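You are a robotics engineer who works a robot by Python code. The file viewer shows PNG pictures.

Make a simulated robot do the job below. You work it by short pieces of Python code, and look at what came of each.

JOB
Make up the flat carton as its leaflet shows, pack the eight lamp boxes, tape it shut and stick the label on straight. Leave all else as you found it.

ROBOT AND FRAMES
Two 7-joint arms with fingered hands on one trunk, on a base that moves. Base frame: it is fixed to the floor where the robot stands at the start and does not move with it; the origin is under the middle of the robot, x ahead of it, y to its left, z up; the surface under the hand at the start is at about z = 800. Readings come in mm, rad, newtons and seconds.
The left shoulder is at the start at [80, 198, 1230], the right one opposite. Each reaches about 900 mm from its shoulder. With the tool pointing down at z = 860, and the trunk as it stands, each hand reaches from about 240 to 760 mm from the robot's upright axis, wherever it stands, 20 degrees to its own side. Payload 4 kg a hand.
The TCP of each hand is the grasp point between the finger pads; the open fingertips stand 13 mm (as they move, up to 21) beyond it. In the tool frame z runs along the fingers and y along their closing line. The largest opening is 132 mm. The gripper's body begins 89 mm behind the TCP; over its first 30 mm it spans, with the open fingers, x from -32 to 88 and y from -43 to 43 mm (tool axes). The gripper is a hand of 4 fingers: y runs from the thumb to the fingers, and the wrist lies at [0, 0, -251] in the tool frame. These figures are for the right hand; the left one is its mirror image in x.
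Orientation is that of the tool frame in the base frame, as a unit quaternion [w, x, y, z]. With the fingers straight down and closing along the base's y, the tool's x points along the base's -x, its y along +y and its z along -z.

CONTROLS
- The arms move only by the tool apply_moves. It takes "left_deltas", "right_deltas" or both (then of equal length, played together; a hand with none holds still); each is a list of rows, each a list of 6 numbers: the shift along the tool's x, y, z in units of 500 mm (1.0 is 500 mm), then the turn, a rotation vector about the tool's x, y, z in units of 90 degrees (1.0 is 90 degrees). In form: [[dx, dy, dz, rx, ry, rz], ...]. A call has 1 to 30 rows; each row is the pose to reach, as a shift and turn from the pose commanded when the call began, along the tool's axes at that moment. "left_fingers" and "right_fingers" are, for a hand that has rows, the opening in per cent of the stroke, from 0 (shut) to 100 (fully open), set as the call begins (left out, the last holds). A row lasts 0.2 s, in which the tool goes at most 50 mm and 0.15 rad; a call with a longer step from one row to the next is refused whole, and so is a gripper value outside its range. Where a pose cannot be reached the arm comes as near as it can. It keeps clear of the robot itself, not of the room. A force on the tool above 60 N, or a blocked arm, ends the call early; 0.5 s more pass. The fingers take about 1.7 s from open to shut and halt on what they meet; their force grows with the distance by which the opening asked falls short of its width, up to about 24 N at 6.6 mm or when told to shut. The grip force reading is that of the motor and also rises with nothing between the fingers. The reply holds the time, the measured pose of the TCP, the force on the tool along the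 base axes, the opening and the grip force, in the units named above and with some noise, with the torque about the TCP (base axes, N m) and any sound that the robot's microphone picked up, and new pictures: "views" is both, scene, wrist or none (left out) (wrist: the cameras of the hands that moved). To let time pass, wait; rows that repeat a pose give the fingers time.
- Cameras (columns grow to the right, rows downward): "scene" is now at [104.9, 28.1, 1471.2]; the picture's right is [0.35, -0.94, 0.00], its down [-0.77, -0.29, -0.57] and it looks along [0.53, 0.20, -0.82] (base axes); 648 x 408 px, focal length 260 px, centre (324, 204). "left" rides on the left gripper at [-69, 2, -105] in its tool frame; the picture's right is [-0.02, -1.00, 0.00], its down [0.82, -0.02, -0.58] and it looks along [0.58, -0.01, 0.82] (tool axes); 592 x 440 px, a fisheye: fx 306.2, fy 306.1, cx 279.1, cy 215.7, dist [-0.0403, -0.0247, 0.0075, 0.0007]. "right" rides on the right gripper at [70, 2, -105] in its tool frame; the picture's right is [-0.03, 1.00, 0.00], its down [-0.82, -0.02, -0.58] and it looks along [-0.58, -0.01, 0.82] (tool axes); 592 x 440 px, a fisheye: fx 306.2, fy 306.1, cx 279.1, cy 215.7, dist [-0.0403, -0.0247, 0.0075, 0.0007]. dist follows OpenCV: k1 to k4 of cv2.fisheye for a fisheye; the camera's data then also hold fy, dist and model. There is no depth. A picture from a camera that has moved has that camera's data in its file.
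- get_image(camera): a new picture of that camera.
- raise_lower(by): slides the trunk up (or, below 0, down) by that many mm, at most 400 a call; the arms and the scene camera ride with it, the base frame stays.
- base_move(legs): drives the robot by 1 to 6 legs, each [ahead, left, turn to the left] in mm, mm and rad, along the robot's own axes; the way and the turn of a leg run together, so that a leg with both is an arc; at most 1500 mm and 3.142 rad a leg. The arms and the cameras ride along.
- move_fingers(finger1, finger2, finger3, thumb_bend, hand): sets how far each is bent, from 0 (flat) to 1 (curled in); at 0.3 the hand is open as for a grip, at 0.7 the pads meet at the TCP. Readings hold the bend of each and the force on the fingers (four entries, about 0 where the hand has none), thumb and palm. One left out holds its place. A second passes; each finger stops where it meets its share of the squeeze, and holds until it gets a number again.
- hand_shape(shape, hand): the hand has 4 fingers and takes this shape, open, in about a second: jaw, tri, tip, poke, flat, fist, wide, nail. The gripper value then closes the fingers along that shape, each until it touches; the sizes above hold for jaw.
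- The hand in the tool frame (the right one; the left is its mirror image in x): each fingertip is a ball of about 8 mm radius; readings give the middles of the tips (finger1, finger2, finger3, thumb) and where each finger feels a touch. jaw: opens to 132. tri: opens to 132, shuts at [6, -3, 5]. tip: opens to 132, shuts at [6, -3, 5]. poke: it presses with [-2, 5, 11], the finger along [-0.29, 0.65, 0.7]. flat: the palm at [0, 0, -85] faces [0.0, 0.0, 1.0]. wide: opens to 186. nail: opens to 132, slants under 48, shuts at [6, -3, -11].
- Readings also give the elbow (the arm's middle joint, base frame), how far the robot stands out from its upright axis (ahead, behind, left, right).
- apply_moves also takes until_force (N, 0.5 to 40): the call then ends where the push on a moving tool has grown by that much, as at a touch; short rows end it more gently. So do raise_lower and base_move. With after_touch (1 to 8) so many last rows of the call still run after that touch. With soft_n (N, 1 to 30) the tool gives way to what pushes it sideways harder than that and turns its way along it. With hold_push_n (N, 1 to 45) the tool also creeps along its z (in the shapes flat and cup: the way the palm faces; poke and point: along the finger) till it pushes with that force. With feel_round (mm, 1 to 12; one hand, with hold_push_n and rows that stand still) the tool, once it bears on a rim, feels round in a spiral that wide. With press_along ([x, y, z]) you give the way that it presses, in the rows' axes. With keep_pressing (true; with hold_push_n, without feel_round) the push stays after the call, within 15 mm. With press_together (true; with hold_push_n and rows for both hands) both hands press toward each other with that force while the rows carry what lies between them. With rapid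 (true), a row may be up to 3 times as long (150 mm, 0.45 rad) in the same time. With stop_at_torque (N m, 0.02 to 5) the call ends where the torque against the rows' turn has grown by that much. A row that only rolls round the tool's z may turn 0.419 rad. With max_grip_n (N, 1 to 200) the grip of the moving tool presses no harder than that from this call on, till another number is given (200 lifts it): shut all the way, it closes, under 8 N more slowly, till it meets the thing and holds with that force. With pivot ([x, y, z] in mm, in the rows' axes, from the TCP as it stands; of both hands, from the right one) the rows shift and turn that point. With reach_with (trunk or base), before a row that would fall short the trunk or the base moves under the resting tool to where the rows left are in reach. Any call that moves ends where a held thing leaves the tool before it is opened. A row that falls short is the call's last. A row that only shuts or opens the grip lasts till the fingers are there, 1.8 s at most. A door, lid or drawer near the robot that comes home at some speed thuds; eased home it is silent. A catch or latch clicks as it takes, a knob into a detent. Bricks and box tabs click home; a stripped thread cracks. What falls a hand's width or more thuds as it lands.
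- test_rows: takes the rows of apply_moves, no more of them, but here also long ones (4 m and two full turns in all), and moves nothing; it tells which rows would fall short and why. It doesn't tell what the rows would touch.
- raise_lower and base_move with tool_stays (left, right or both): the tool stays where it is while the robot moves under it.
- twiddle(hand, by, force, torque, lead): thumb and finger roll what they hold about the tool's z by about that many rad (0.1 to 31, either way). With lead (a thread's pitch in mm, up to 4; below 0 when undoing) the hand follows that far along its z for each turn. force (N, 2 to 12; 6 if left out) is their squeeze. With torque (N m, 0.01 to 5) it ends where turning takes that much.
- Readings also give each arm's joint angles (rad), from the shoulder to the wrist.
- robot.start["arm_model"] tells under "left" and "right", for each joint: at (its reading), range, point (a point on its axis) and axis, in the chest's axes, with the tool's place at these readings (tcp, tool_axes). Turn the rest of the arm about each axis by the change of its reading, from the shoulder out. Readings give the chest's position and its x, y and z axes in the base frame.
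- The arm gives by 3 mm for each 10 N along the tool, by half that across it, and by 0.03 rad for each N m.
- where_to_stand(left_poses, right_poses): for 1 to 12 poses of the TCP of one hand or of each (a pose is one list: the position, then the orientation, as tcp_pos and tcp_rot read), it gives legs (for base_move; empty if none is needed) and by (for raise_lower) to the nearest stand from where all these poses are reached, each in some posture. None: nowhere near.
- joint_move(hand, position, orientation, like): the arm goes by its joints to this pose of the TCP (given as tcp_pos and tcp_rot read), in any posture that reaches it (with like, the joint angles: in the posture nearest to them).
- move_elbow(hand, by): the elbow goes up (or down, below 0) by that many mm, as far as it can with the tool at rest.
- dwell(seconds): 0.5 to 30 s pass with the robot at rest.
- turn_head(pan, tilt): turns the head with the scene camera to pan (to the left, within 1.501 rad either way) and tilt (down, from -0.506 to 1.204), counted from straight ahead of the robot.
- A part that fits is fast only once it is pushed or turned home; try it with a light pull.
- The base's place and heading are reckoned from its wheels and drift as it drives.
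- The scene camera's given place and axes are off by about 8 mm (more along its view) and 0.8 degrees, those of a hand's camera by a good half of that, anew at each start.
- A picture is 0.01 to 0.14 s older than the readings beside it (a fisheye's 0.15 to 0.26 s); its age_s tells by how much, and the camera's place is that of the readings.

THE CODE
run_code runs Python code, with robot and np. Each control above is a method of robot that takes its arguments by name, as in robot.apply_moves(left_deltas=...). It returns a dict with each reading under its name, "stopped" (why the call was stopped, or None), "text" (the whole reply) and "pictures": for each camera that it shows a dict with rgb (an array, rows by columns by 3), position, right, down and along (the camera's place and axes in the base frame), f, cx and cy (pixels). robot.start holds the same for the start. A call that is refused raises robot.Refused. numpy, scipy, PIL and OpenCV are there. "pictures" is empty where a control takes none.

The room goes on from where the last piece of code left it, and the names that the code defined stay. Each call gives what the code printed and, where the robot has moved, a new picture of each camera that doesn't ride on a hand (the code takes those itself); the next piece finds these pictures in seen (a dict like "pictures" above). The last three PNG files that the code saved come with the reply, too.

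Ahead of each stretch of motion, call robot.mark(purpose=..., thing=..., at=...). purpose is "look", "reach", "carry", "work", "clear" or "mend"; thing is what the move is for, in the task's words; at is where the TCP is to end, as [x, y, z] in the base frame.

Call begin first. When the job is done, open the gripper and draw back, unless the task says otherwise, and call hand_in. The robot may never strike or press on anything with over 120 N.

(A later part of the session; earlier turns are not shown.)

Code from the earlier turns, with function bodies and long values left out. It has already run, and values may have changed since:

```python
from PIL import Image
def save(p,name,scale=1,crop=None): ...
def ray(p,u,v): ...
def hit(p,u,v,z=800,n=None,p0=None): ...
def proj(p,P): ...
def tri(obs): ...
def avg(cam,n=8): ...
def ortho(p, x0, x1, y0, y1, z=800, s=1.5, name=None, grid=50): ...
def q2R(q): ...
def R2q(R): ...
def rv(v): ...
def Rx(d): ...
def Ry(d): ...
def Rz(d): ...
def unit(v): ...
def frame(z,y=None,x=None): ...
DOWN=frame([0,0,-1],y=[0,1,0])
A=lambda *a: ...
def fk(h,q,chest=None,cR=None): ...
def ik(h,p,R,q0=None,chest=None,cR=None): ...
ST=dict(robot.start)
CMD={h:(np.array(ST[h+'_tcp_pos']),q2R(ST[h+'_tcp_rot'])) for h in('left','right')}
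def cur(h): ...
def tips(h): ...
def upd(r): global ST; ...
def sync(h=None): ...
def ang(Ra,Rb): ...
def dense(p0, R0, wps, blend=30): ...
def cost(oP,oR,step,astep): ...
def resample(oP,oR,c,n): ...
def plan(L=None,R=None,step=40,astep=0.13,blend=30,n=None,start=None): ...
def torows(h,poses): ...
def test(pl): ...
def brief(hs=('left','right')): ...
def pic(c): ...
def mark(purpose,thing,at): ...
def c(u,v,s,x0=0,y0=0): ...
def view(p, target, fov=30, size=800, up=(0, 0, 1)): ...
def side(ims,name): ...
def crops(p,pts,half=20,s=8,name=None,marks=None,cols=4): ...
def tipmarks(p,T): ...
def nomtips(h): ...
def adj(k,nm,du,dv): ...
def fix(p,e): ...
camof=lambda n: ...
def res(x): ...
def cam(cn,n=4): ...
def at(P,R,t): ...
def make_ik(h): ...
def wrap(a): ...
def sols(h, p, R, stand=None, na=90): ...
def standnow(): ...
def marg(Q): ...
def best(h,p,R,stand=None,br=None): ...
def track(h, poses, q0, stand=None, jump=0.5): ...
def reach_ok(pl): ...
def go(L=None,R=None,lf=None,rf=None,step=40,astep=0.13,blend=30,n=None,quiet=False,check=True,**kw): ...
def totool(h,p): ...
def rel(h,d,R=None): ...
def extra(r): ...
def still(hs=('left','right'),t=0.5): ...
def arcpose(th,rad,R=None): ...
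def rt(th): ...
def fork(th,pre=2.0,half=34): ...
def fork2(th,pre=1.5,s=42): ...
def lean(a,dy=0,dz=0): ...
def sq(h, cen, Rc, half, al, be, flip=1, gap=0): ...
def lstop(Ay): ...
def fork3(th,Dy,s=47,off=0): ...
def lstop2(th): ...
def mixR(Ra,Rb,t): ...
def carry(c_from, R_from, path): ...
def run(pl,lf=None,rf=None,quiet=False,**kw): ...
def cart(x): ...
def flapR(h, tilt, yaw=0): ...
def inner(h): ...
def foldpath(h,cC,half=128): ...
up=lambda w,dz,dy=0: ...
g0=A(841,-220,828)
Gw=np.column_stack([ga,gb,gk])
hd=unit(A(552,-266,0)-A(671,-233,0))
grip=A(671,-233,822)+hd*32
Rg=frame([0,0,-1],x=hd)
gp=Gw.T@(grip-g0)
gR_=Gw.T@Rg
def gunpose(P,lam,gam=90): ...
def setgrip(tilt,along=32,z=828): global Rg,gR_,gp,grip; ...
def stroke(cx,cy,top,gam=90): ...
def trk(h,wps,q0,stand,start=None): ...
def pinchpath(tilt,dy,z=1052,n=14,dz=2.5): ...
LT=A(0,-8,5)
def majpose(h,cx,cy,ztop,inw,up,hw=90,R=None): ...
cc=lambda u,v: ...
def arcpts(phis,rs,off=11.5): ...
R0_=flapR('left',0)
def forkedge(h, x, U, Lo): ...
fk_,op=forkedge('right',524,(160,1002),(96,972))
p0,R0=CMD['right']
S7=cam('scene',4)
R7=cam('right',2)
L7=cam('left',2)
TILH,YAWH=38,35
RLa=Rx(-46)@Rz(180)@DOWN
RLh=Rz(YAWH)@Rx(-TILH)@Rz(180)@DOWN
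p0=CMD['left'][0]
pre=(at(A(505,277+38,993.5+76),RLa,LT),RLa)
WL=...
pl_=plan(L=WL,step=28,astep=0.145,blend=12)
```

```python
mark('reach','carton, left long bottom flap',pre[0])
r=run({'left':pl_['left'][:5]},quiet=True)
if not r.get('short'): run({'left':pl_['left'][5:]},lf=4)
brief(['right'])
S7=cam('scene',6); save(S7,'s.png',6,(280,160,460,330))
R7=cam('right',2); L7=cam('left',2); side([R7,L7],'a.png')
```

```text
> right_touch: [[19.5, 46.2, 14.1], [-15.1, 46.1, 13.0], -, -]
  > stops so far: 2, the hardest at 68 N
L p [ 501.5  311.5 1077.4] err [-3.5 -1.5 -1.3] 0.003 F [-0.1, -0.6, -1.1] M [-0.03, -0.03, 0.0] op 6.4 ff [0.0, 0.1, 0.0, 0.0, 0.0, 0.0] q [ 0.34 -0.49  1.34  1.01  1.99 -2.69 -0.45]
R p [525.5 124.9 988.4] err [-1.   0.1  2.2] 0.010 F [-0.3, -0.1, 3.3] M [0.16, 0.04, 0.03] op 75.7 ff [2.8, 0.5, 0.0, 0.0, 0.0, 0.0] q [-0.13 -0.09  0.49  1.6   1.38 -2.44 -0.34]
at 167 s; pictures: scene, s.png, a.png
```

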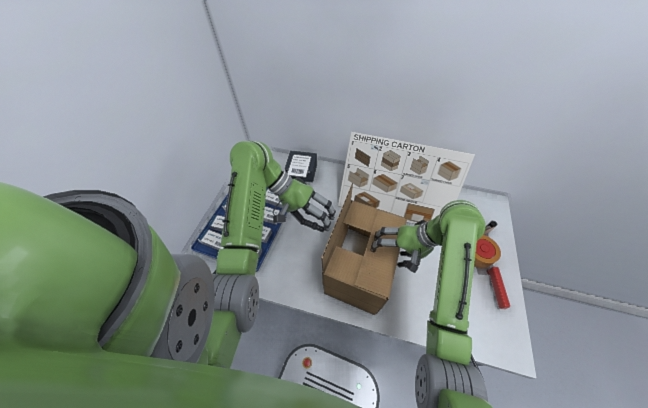

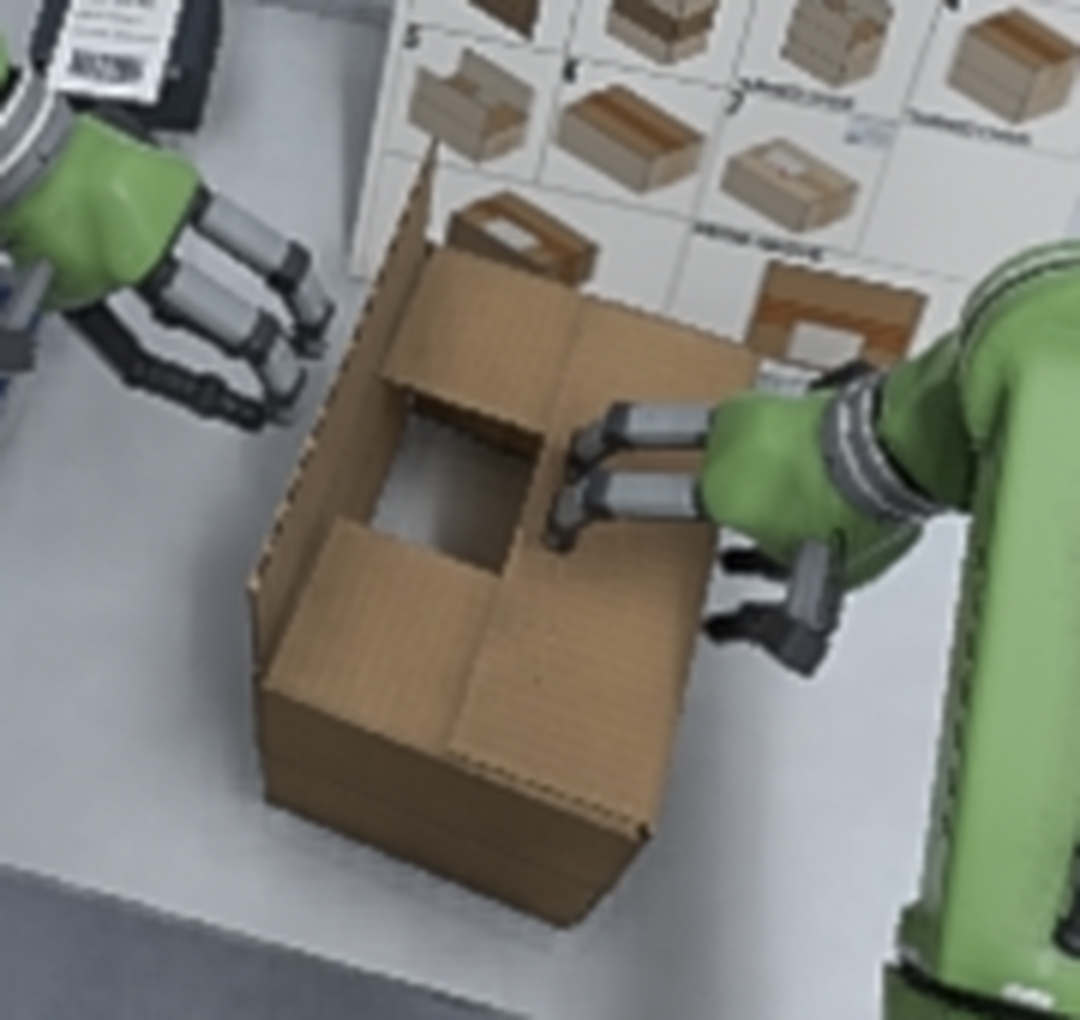

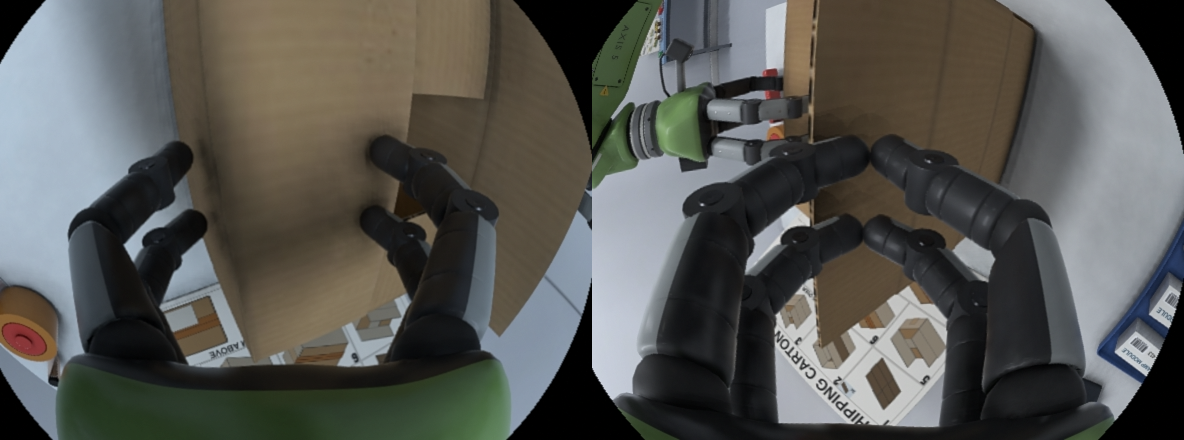

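```python
sync('left'); HY=277.; HZ=991.5
def Lmaj(x,phi,r,tilt,yaw,upper):
    R=Rz(yaw)@Rx(-tilt)@Rz(180)@DOWN; (i,u),=arcpts([phi],[r],10.5)
    return (at(A(x,HY-i,HZ+u),R,A(0,10.5 if upper else -10.5,5)),R)
ML=[Lmaj(505,0,77,46,0,1),Lmaj(505,15,77,46,0,1),Lmaj(502,30,77,46,0,1),Lmaj(497,44,78,46,0,1),Lmaj(488,58,60,44,8,0),Lmaj(476,72,66,41,20,0),Lmaj(466,82,72,39,30,0)]
mark('work','carton: fold the left long bottom flap',ML[-1][0])
go(L=ML,step=8,blend=0,until_force=13); brief(['right']); print(tips('left').round(1))
S7=cam('scene',6); save(S7,'s.png',6,(280,160,460,330))
R7=cam('right',2); L7=cam('left',2); side([R7,L7],'a.png')
```

```text
> left_touch: [-, -, -, [-23.4, -12.4, 13.4]]
  > right_touch: [[20.4, 46.9, 13.9], [-15.4, 46.1, 14.1], [-17.3, -37.7, 9.2], [19.5, -38.7, 7.8]]
  > stops so far: 2, the hardest at 68 N
L p [ 470.7  202.3 1024.2] err [ 2.2 -0.5  1.8] 0.003 F [0.3, 1.1, 4.0] M [-0.01, 0.06, -0.01] op 5.7 ff [0.1, 0.1, 0.0, 0.0, 3.9, 0.0] q [-0.11 -0.83  1.02  1.7   1.07 -1.74 -0.34]
R p [525.2 123.6 987. ] err [-1.3 -1.2  0.8] 0.007 F [0.3, -3.2, 3.4] M [0.05, -0.01, 0.04] op 74.7 ff [1.6, 1.4, 0.4, 0.1, 2.9, 0.0] q [-0.13 -0.08  0.48  1.59  1.38 -2.44 -0.34]
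[[ 460.5  182.8 1026.9]
 [ 492.6  200.6 1028. ]
 [ 483.5  215.2 1014. ]
 [ 451.5  197.8 1012.9]]
at 173 s; pictures: scene, s.png, a.png
```

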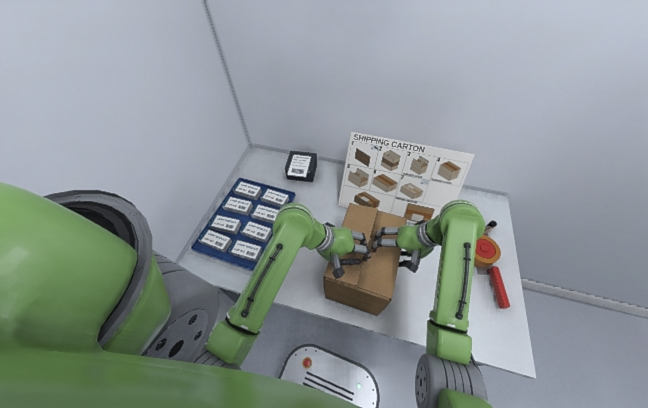

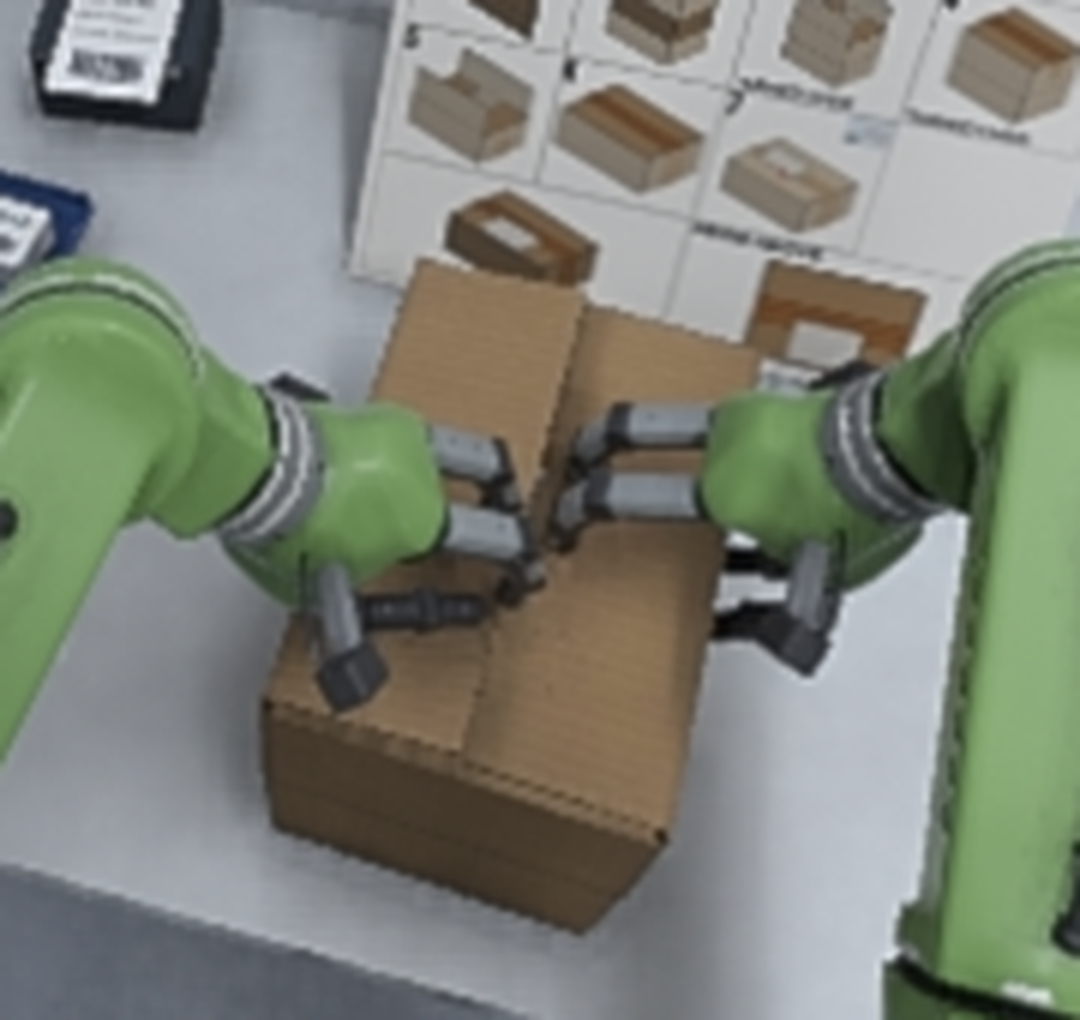

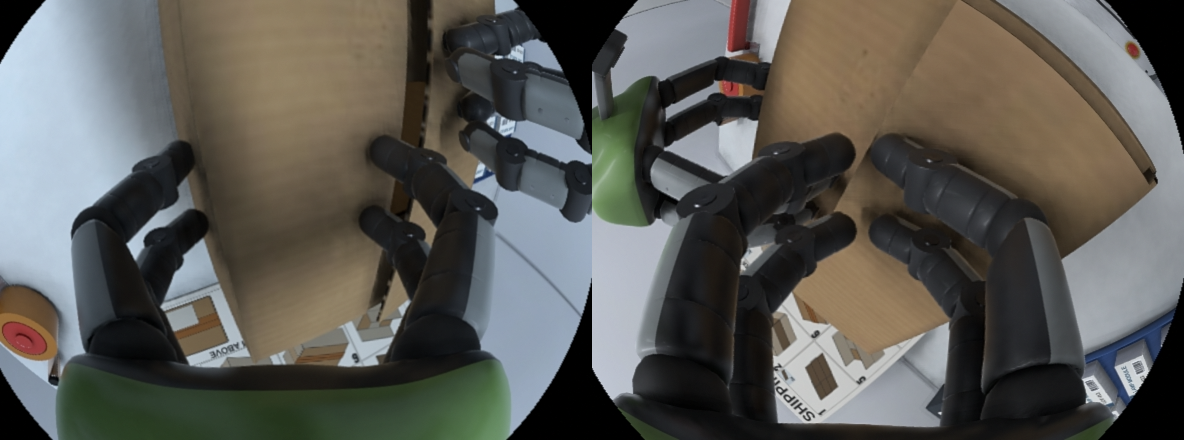

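```python
brief(['left','right'])
S=cam('scene',3); save(S,'s.png',2)
Lp=cam('left',3); save(Lp,'l.png',2)
Rp=cam('right',3); save(Rp,'r.png',2)
```

```text
L p [ 470.7  202.3 1024.2] err [ 2.2 -0.5  1.8] 0.003 F [0.3, 1.1, 4.0] M [-0.01, 0.06, -0.01] op 5.7 ff [0.1, 0.1, 0.0, 0.0, 3.9, 0.0] q [-0.11 -0.83  1.02  1.7   1.07 -1.74 -0.34]
R p [525.2 123.6 987. ] err [-1.3 -1.2  0.8] 0.007 F [0.3, -3.2, 3.4] M [0.05, -0.01, 0.04] op 74.7 ff [1.6, 1.4, 0.4, 0.1, 2.9, 0.0] q [-0.13 -0.08  0.48  1.59  1.38 -2.44 -0.34]
at 173 s; pictures: s.png, l.png, r.png
```

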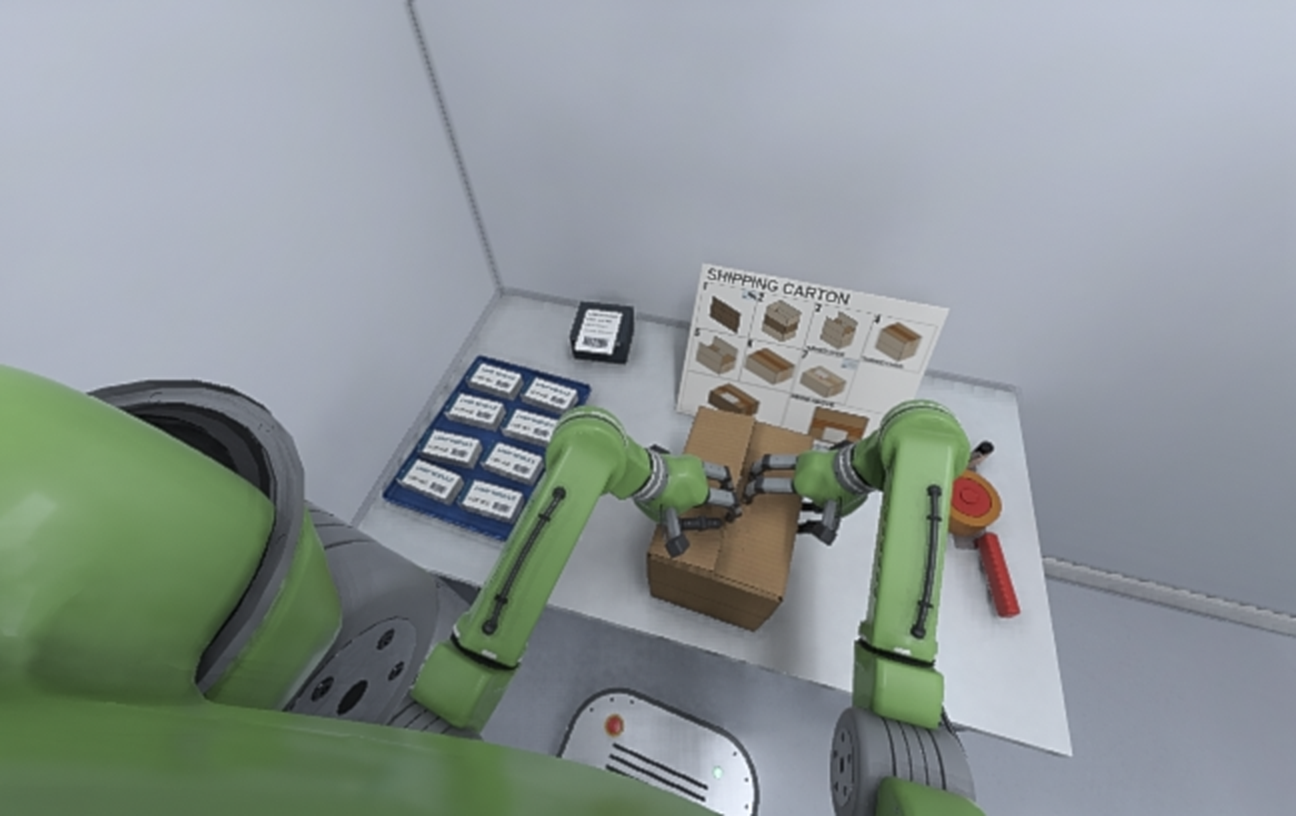

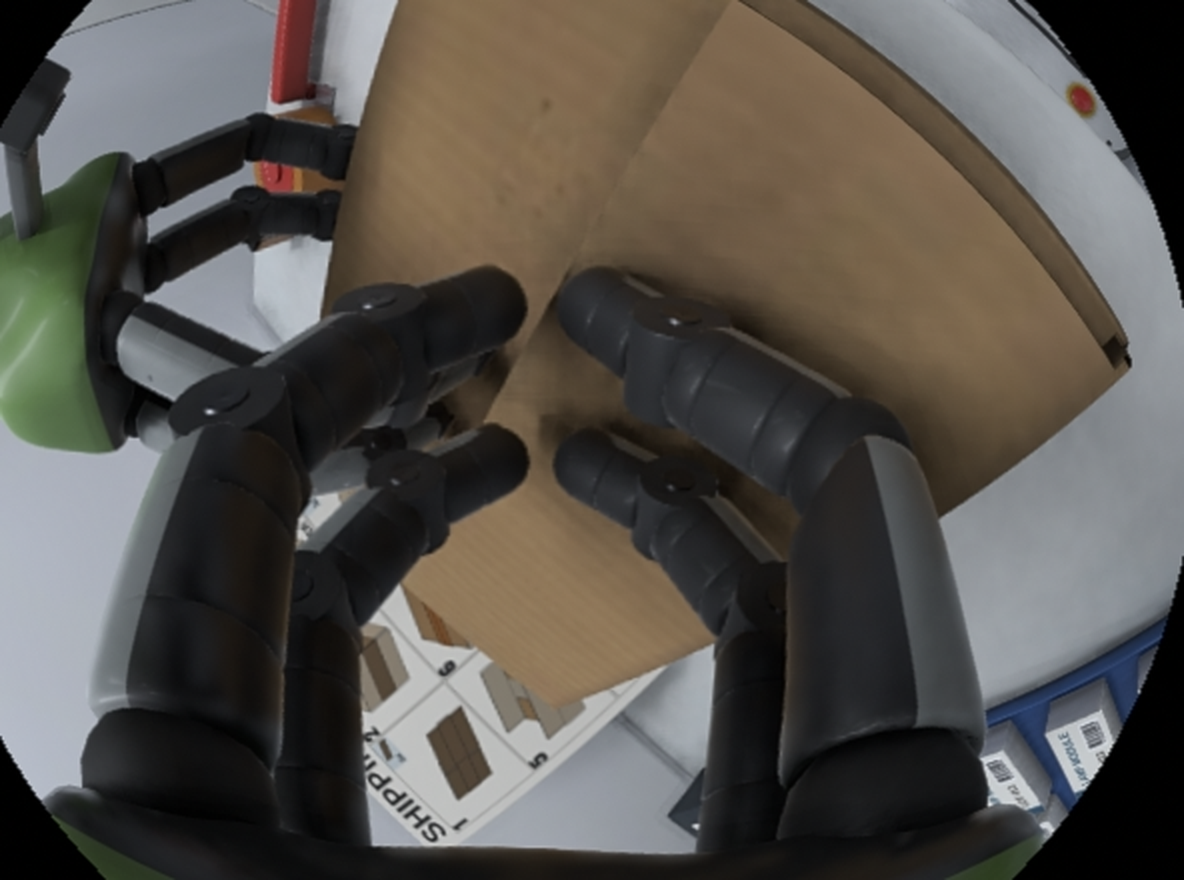

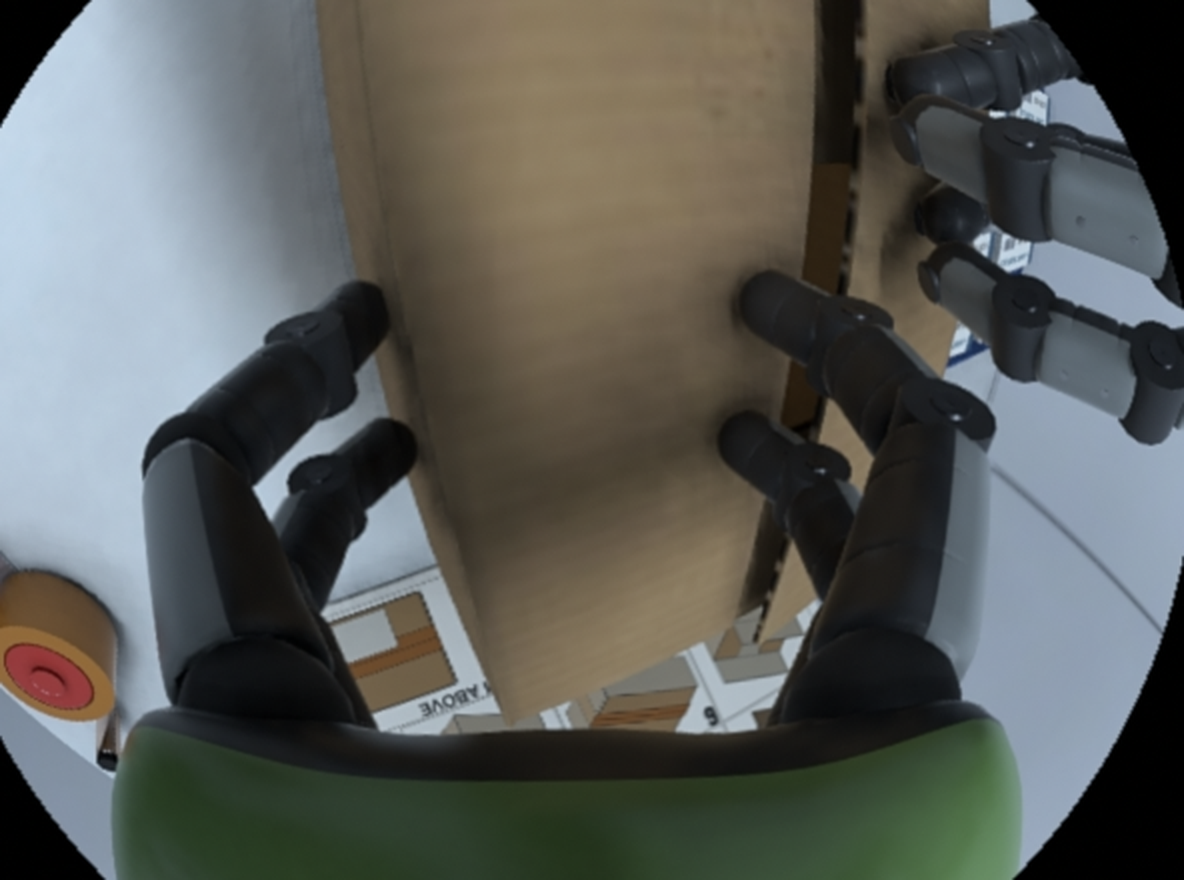

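```python
print(g0,Gw,hd,grip,Rg,gp,gR_)
save(S,'s.png',6,(280,160,460,330))
```

```text
[ 841. -220.  828.] [[-0.99160041 -0.12933918  0.        ]
 [-0.12933918  0.99160041  0.        ]
 [ 0.          0.          1.        ]] [-0.96363383 -0.26722619  0.        ] [ 640.16371735 -241.55123805  833.        ] [[-0.96363383 -0.26722619  0.        ]
 [-0.26722619  0.96363383  0.        ]
 [ 0.          0.         -1.        ]] [201.93676      4.60578442   5.        ] [[ 0.99010252  0.14034599  0.        ]
 [-0.14034599  0.99010252  0.        ]
 [ 0.          0.         -1.        ]]
at 173 s; pictures: s.png
```

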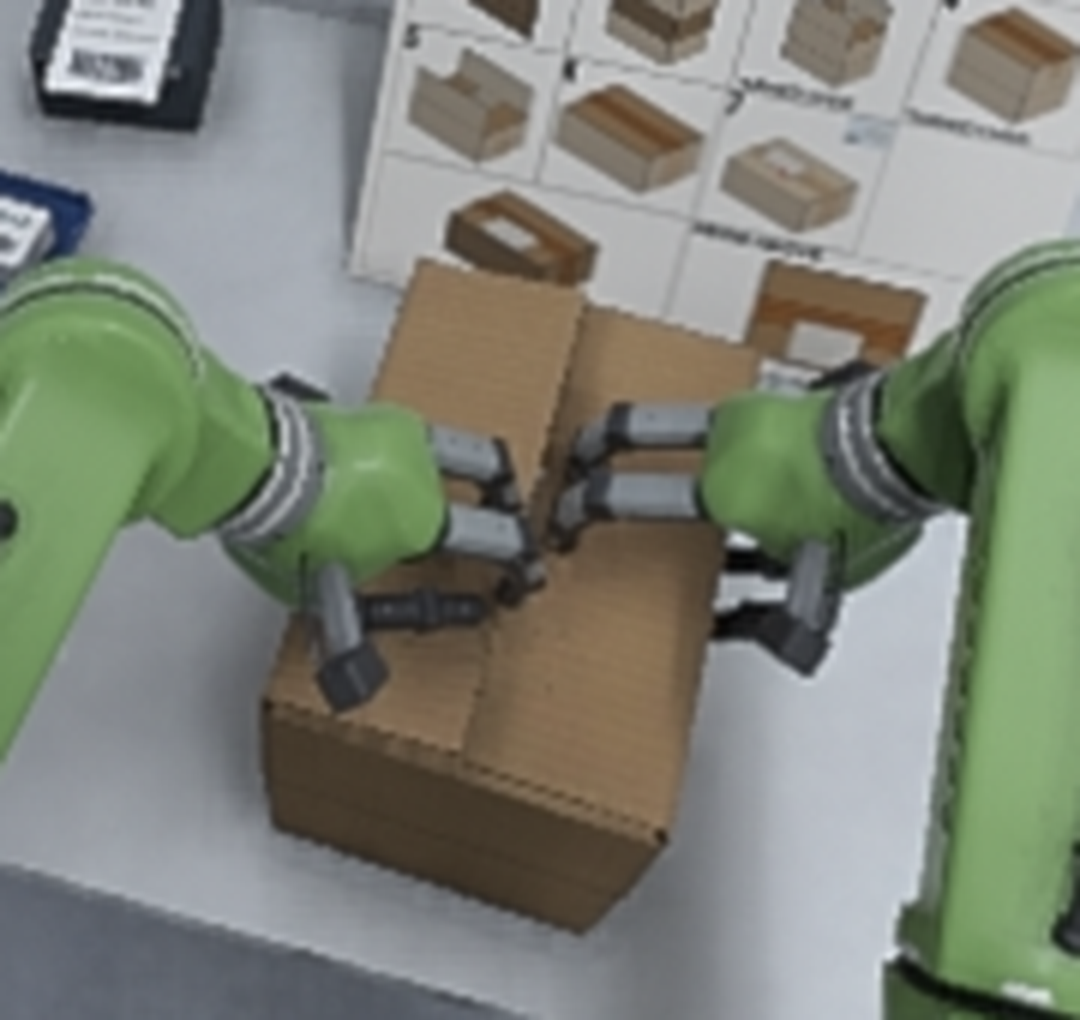

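```python
for nm,uv,z in [('FL',(418,258),993),('FR',(755,350),993),('NL',(265,703),993),('NR',(667,838),993),('seamN',(463,755),1003),('seamF',(585,295),1003),('bNL',(273,827),800.5),('bNR',(580,932),800.5)]:
    print(nm,hit(S,*cc(*uv),z=z).round(1))
# left cam
for nm,uv,z in [('NL',(1128,366),993),('FL',(558,707),993),('seamN',(738,0),1004),('seam',(570,270),1004),('seamF',(403,588),1004)]:
    print('L',nm,hit(Lp,uv[0]/2-.25,uv[1]/2-.25,z=z).round(1))
for nm,uv,z in [('FR',(512,725),993),('rightflap edge',(815,165),993),('rightflap edge',(815,20),993),('rightflap edge F',(738,618),993),('leftflap edge F',(760,640),1004),('l',(866,20),1004)]:
    print('R',nm,hit(Rp,uv[0]/2-.25,uv[1]/2-.25,z=z).round(1))
print('FL tri',tri([(S,*cc(418,258)),(Lp,558/2-.25,707/2-.25)]) if True else None)
print(tips('left').round(1),tips('right').round(1))
```

```text
FL [645.  283.3 993. ]
FR [651.1 102.4 993. ]
NL [387.1 274.3 993. ]
NR [392.7  92.4 993. ]
seamN [ 392.7  184.4 1003. ]
seamF [ 646.3  193.2 1003. ]
bNL [386.1 269.  800.5]
bNR [392.7  97.6 800.5]
L NL [385.6 274.1 993. ]
L FL [639.4 281.1 993. ]
L seamN [ 391.6  183.1 1004. ]
L seam [ 459.6  184.5 1004. ]
L seamF [ 658.4  192.5 1004. ]
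R FR [649.2  97.4 993. ]
R rightflap edge [477.  184.7 993. ]
R rightflap edge [441.4 182.7 993. ]
R rightflap edge F [641.4 190.1 993. ]
R leftflap edge F [ 645.9  194.2 1004. ]
R l [ 439.3  187.6 1004. ]
FL tri (array([647.63077194, 283.34556987, 989.44693349]), [array([0.1, 0. ]), array([0.3, 0.3])])
[[ 460.5  182.8 1026.9]
 [ 492.6  200.6 1028. ]
 [ 483.5  215.2 1014. ]
 [ 451.5  197.8 1012.9]] [[ 507.8  168.  1000.9]
 [ 542.9  166.9 1000.4]
 [ 542.7   85.5  963.5]
 [ 507.9   86.4  963.3]]
at 173 s; pictures: none, as the robot has not moved
```

```python
names=[k for k,v in globals().items() if isinstance(v,dict) and 'rgb' in v]
G=A(760,-210,830)
for k in names:
    p=globals()[k]
    try:
        d=G-np.asarray(p['position']); uv=proj(p,G); 
        if 0<uv[0]<p['rgb'].shape[1] and 0<uv[1]<p['rgb'].shape[0] and d@p['along']>0: print(k,np.round(p['position']),round(np.linalg.norm(d)),np.round(uv),p['rgb'].shape)
    except Exception as e: print(k,e)
```

```text
pr [ 318.  -25. 1004.] 510 [169. 383.] (440, 592, 3)
S0 [ 105.   28. 1471.] 947 [465. 182.] (408, 648, 3)
S1 [ 105.   28. 1639.] 1068 [445. 211.] (408, 648, 3)
R1 [ 319.  -24. 1174.] 589 [187. 304.] (440, 592, 3)
R2 [ 620.  146. 1122.] 482 [ 9. 36.] (440, 592, 3)
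S2 [ 107.   29. 1638.] 1067 [445. 211.] (408, 648, 3)
R3 [ 522.  -62. 1066.] 367 [ 62. 262.] (440, 592, 3)
S3 [  99.   23. 1645.] 1075 [444. 210.] (408, 648, 3)
R4 [ 402. -328. 1068.] 446 [260. 313.] (440, 592, 3)
S4 [  98.   22. 1648.] 1078 [443. 210.] (408, 648, 3)
R5 [ 470. -161. 1068.] 378 [138. 338.] (440, 592, 3)
S5 [ 166.  191. 1647.] 1087 [491. 239.] (408, 648, 3)
R7 [ 455.   78. 1090.] 494 [ 31. 344.] (440, 592, 3)
L7 [ 383.  226. 1102.] 638 [142.  92.] (440, 592, 3)
S7 [ 164.  191. 1680.] 1113 [486. 244.] (408, 648, 3)
Sa [ 165.  192. 1643.] 1085 [491. 239.] (408, 648, 3)
S0c [  96.   23. 1477.] 955 [463. 181.] (408, 648, 3)
R1c [ 319.  -25. 1182.] 593 [189. 300.] (440, 592, 3)
R2c [ 615.  145. 1129.] 486 [12. 36.] (440, 592, 3)
S [ 164.  191. 1680.] 1113 [486. 244.] (408, 648, 3)
Rp [ 455.   78. 1090.] 494 [ 31. 344.] (440, 592, 3)
R8 [ 605.  132. 1189.] 519 [388. 427.] (440, 592, 3)
Lp [ 383.  226. 1102.] 638 [142.  92.] (440, 592, 3)
at 173 s; pictures: none, as the robot has not moved
```

```python
def stretch(p):
    q=dict(p); im=p['rgb'].astype(float); lo,hi=np.percentile(im,0.5),np.percentile(im,99.5); q['rgb']=(np.clip((im-lo)/(hi-lo),0,1)**0.75*255).astype(np.uint8); return q
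ims=[stretch(view(globals()[k],A(770,-205,830),fov=f,size=700)) for k,f in[('R3',36),('R4',30),('R5',34),('R2c',28)]]
out=np.vstack([np.hstack([ims[0]['rgb'],ims[1]['rgb']]),np.hstack([ims[2]['rgb'],ims[3]['rgb']])]); Image.fromarray(out).save('g.png')
```

```text
at 173 s; pictures: g.png
```

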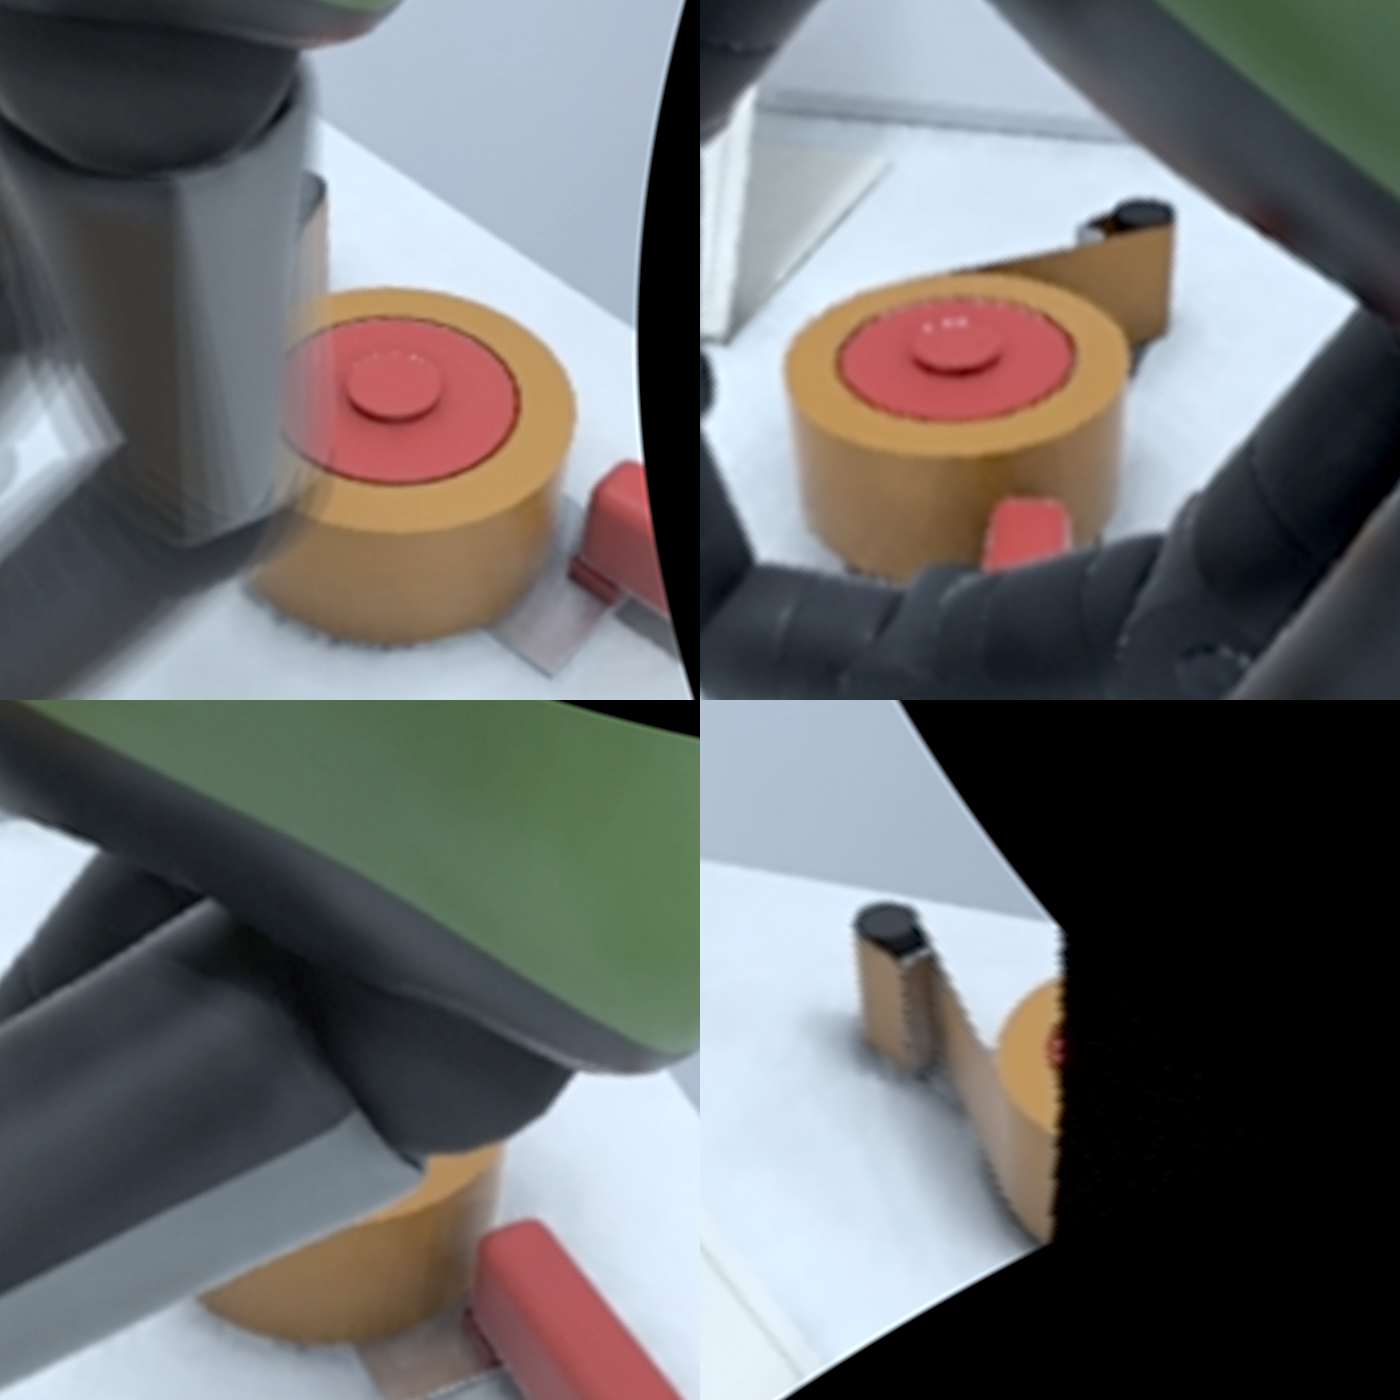

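```python
def seamy(x): return 183.3+(x-392)*0.033
tl=np.array(ST['left_fingertips']); LM=(tl[2]+tl[3])/2; print(LM)
def Lh(x,y,z,R=None):
    R=RLh if R is None else R
    return (at(A(x,y,z),R,LM),R)
mark('work','hold both bottom long flaps shut at the seam',Lh(458,seamy(458),1000)[0])
r=go(L=[Lh(459,seamy(458)+3,1006),Lh(458,seamy(458),1000)],step=8,blend=5)
print(tips('left').round(1)); brief()
Lp=cam('left',2); save(Lp,'l.png',2); Rp=cam('right',2); save(Rp,'r.png',2)
```

```text
[ -0.7  -10.8    5.05]
  > left_touch: [-, -, [15.6, -14.6, 10.0], [-20.0, -15.0, 11.4]]
  > right_touch: [[19.7, 46.1, 14.0], -, -, [19.6, -39.1, 8.1]]
  > stops so far: 2, the hardest at 68 N
L p [ 463.7  182.1 1012.7] err [2.  0.6 2.1] 0.008 F [-0.3, 1.4, 4.2] M [0.05, 0.01, -0.05] op 5.4 ff [0.0, 0.1, 2.4, 0.0, 2.7, 0.0] q [-0.26 -0.86  0.98  1.73  0.88 -1.59 -0.21]
[[ 455.3  161.7 1015.1]
 [ 485.7  182.3 1016.3]
 [ 476.3  195.9 1005.3]
 [ 445.9  175.9 1001.4]]
L p [ 463.7  182.1 1012.7] err [2.  0.6 2.1] 0.008 F [-0.3, 1.4, 4.2] M [0.05, 0.01, -0.05] op 5.4 ff [0.0, 0.1, 2.4, 0.0, 2.7, 0.0] q [-0.26 -0.86  0.98  1.73  0.88 -1.59 -0.21]
R p [525.1 123.9 986.9] err [-1.4 -0.9  0.7] 0.009 F [0.3, -3.2, 3.3] M [0.08, 0.06, 0.01] op 74.5 ff [2.8, 0.0, 0.1, 0.1, 1.7, 0.0] q [-0.13 -0.08  0.48  1.59  1.38 -2.44 -0.34]
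at 174 s; pictures: scene, l.png, r.png
```

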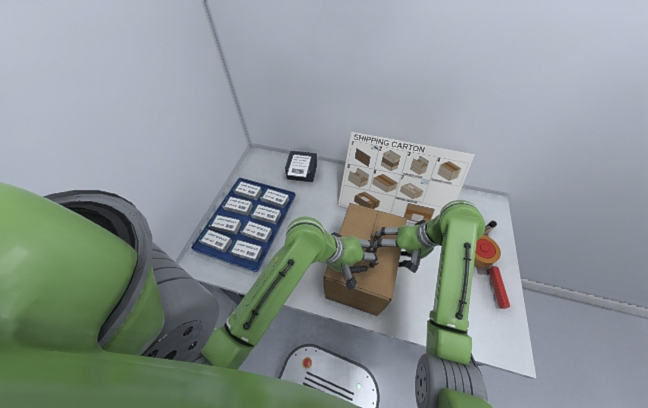

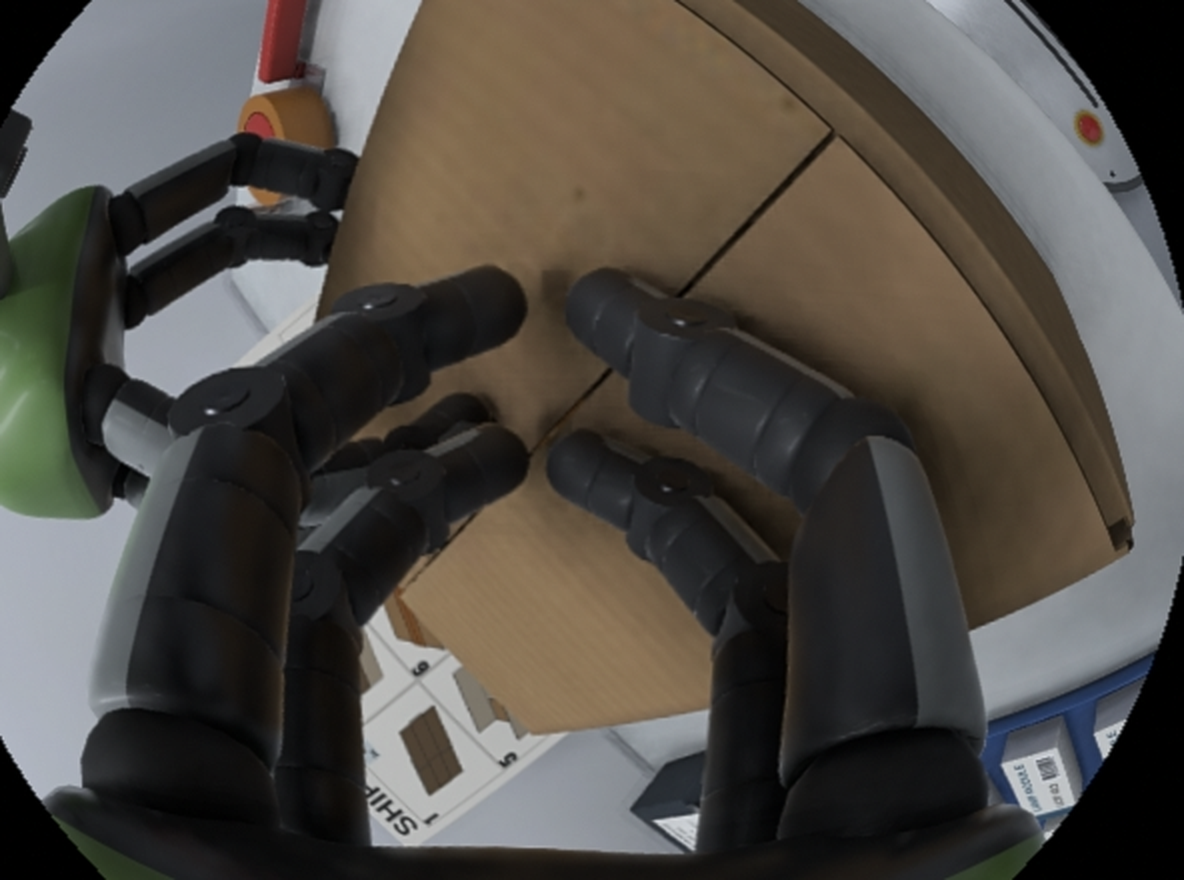

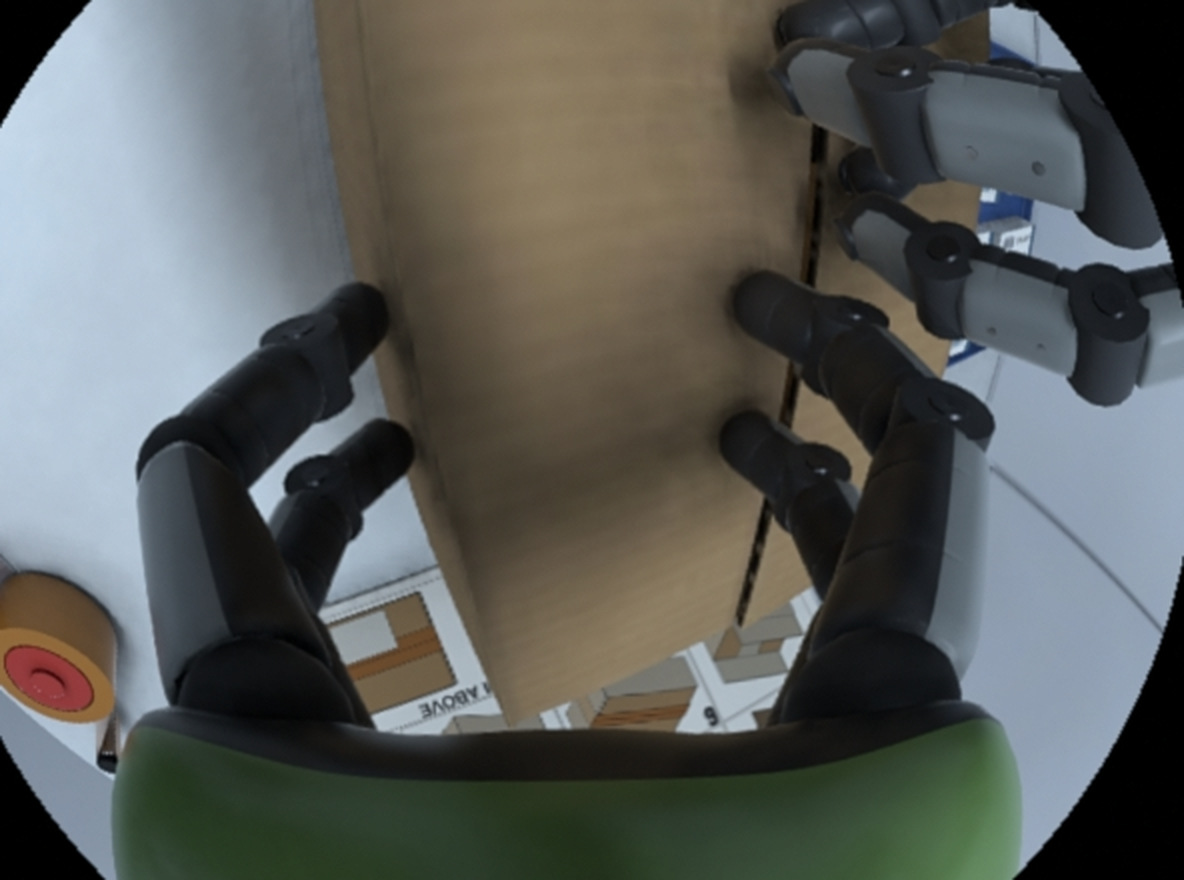

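```python
r=go(L=[Lh(457,seamy(458),995)],step=3)
print(tips('left').round(1)); brief()
Lp=cam('left',2); save(Lp,'l.png',2); Rp=cam('right',2); save(Rp,'r.png',2)
```

```text
> left_touch: [-, -, [16.7, -14.4, 9.7], [-21.1, -10.2, 13.9]]
  > right_touch: [[19.9, 47.2, 14.0], -, -, [19.1, -38.3, 7.5]]
  > stops so far: 2, the hardest at 68 N
L p [ 463.1  181.7 1010.9] err [2.4 0.2 5.3] 0.008 F [-1.2, 2.8, 8.5] M [0.01, 0.07, -0.09] op 4.6 ff [0.1, 0.0, 3.9, 0.0, 5.5, 0.1] q [-0.26 -0.86  0.98  1.73  0.88 -1.58 -0.22]
[[ 454.7  161.3 1013.3]
 [ 485.1  181.9 1014.5]
 [ 475.7  195.7 1001.9]
 [ 446.7  175.1 1001. ]]
L p [ 463.1  181.7 1010.9] err [2.4 0.2 5.3] 0.008 F [-1.2, 2.8, 8.5] M [0.01, 0.07, -0.09] op 4.6 ff [0.1, 0.0, 3.9, 0.0, 5.5, 0.1] q [-0.26 -0.86  0.98  1.73  0.88 -1.58 -0.22]
R p [523.8 124.3 988. ] err [-2.7 -0.5  1.8] 0.009 F [0.9, -1.1, 1.7] M [0.06, 0.01, 0.03] op 74.2 ff [1.6, 0.1, 0.1, 0.0, 0.8, 0.0] q [-0.13 -0.08  0.48  1.59  1.37 -2.43 -0.34]
at 175 s; pictures: scene, l.png, r.png
```

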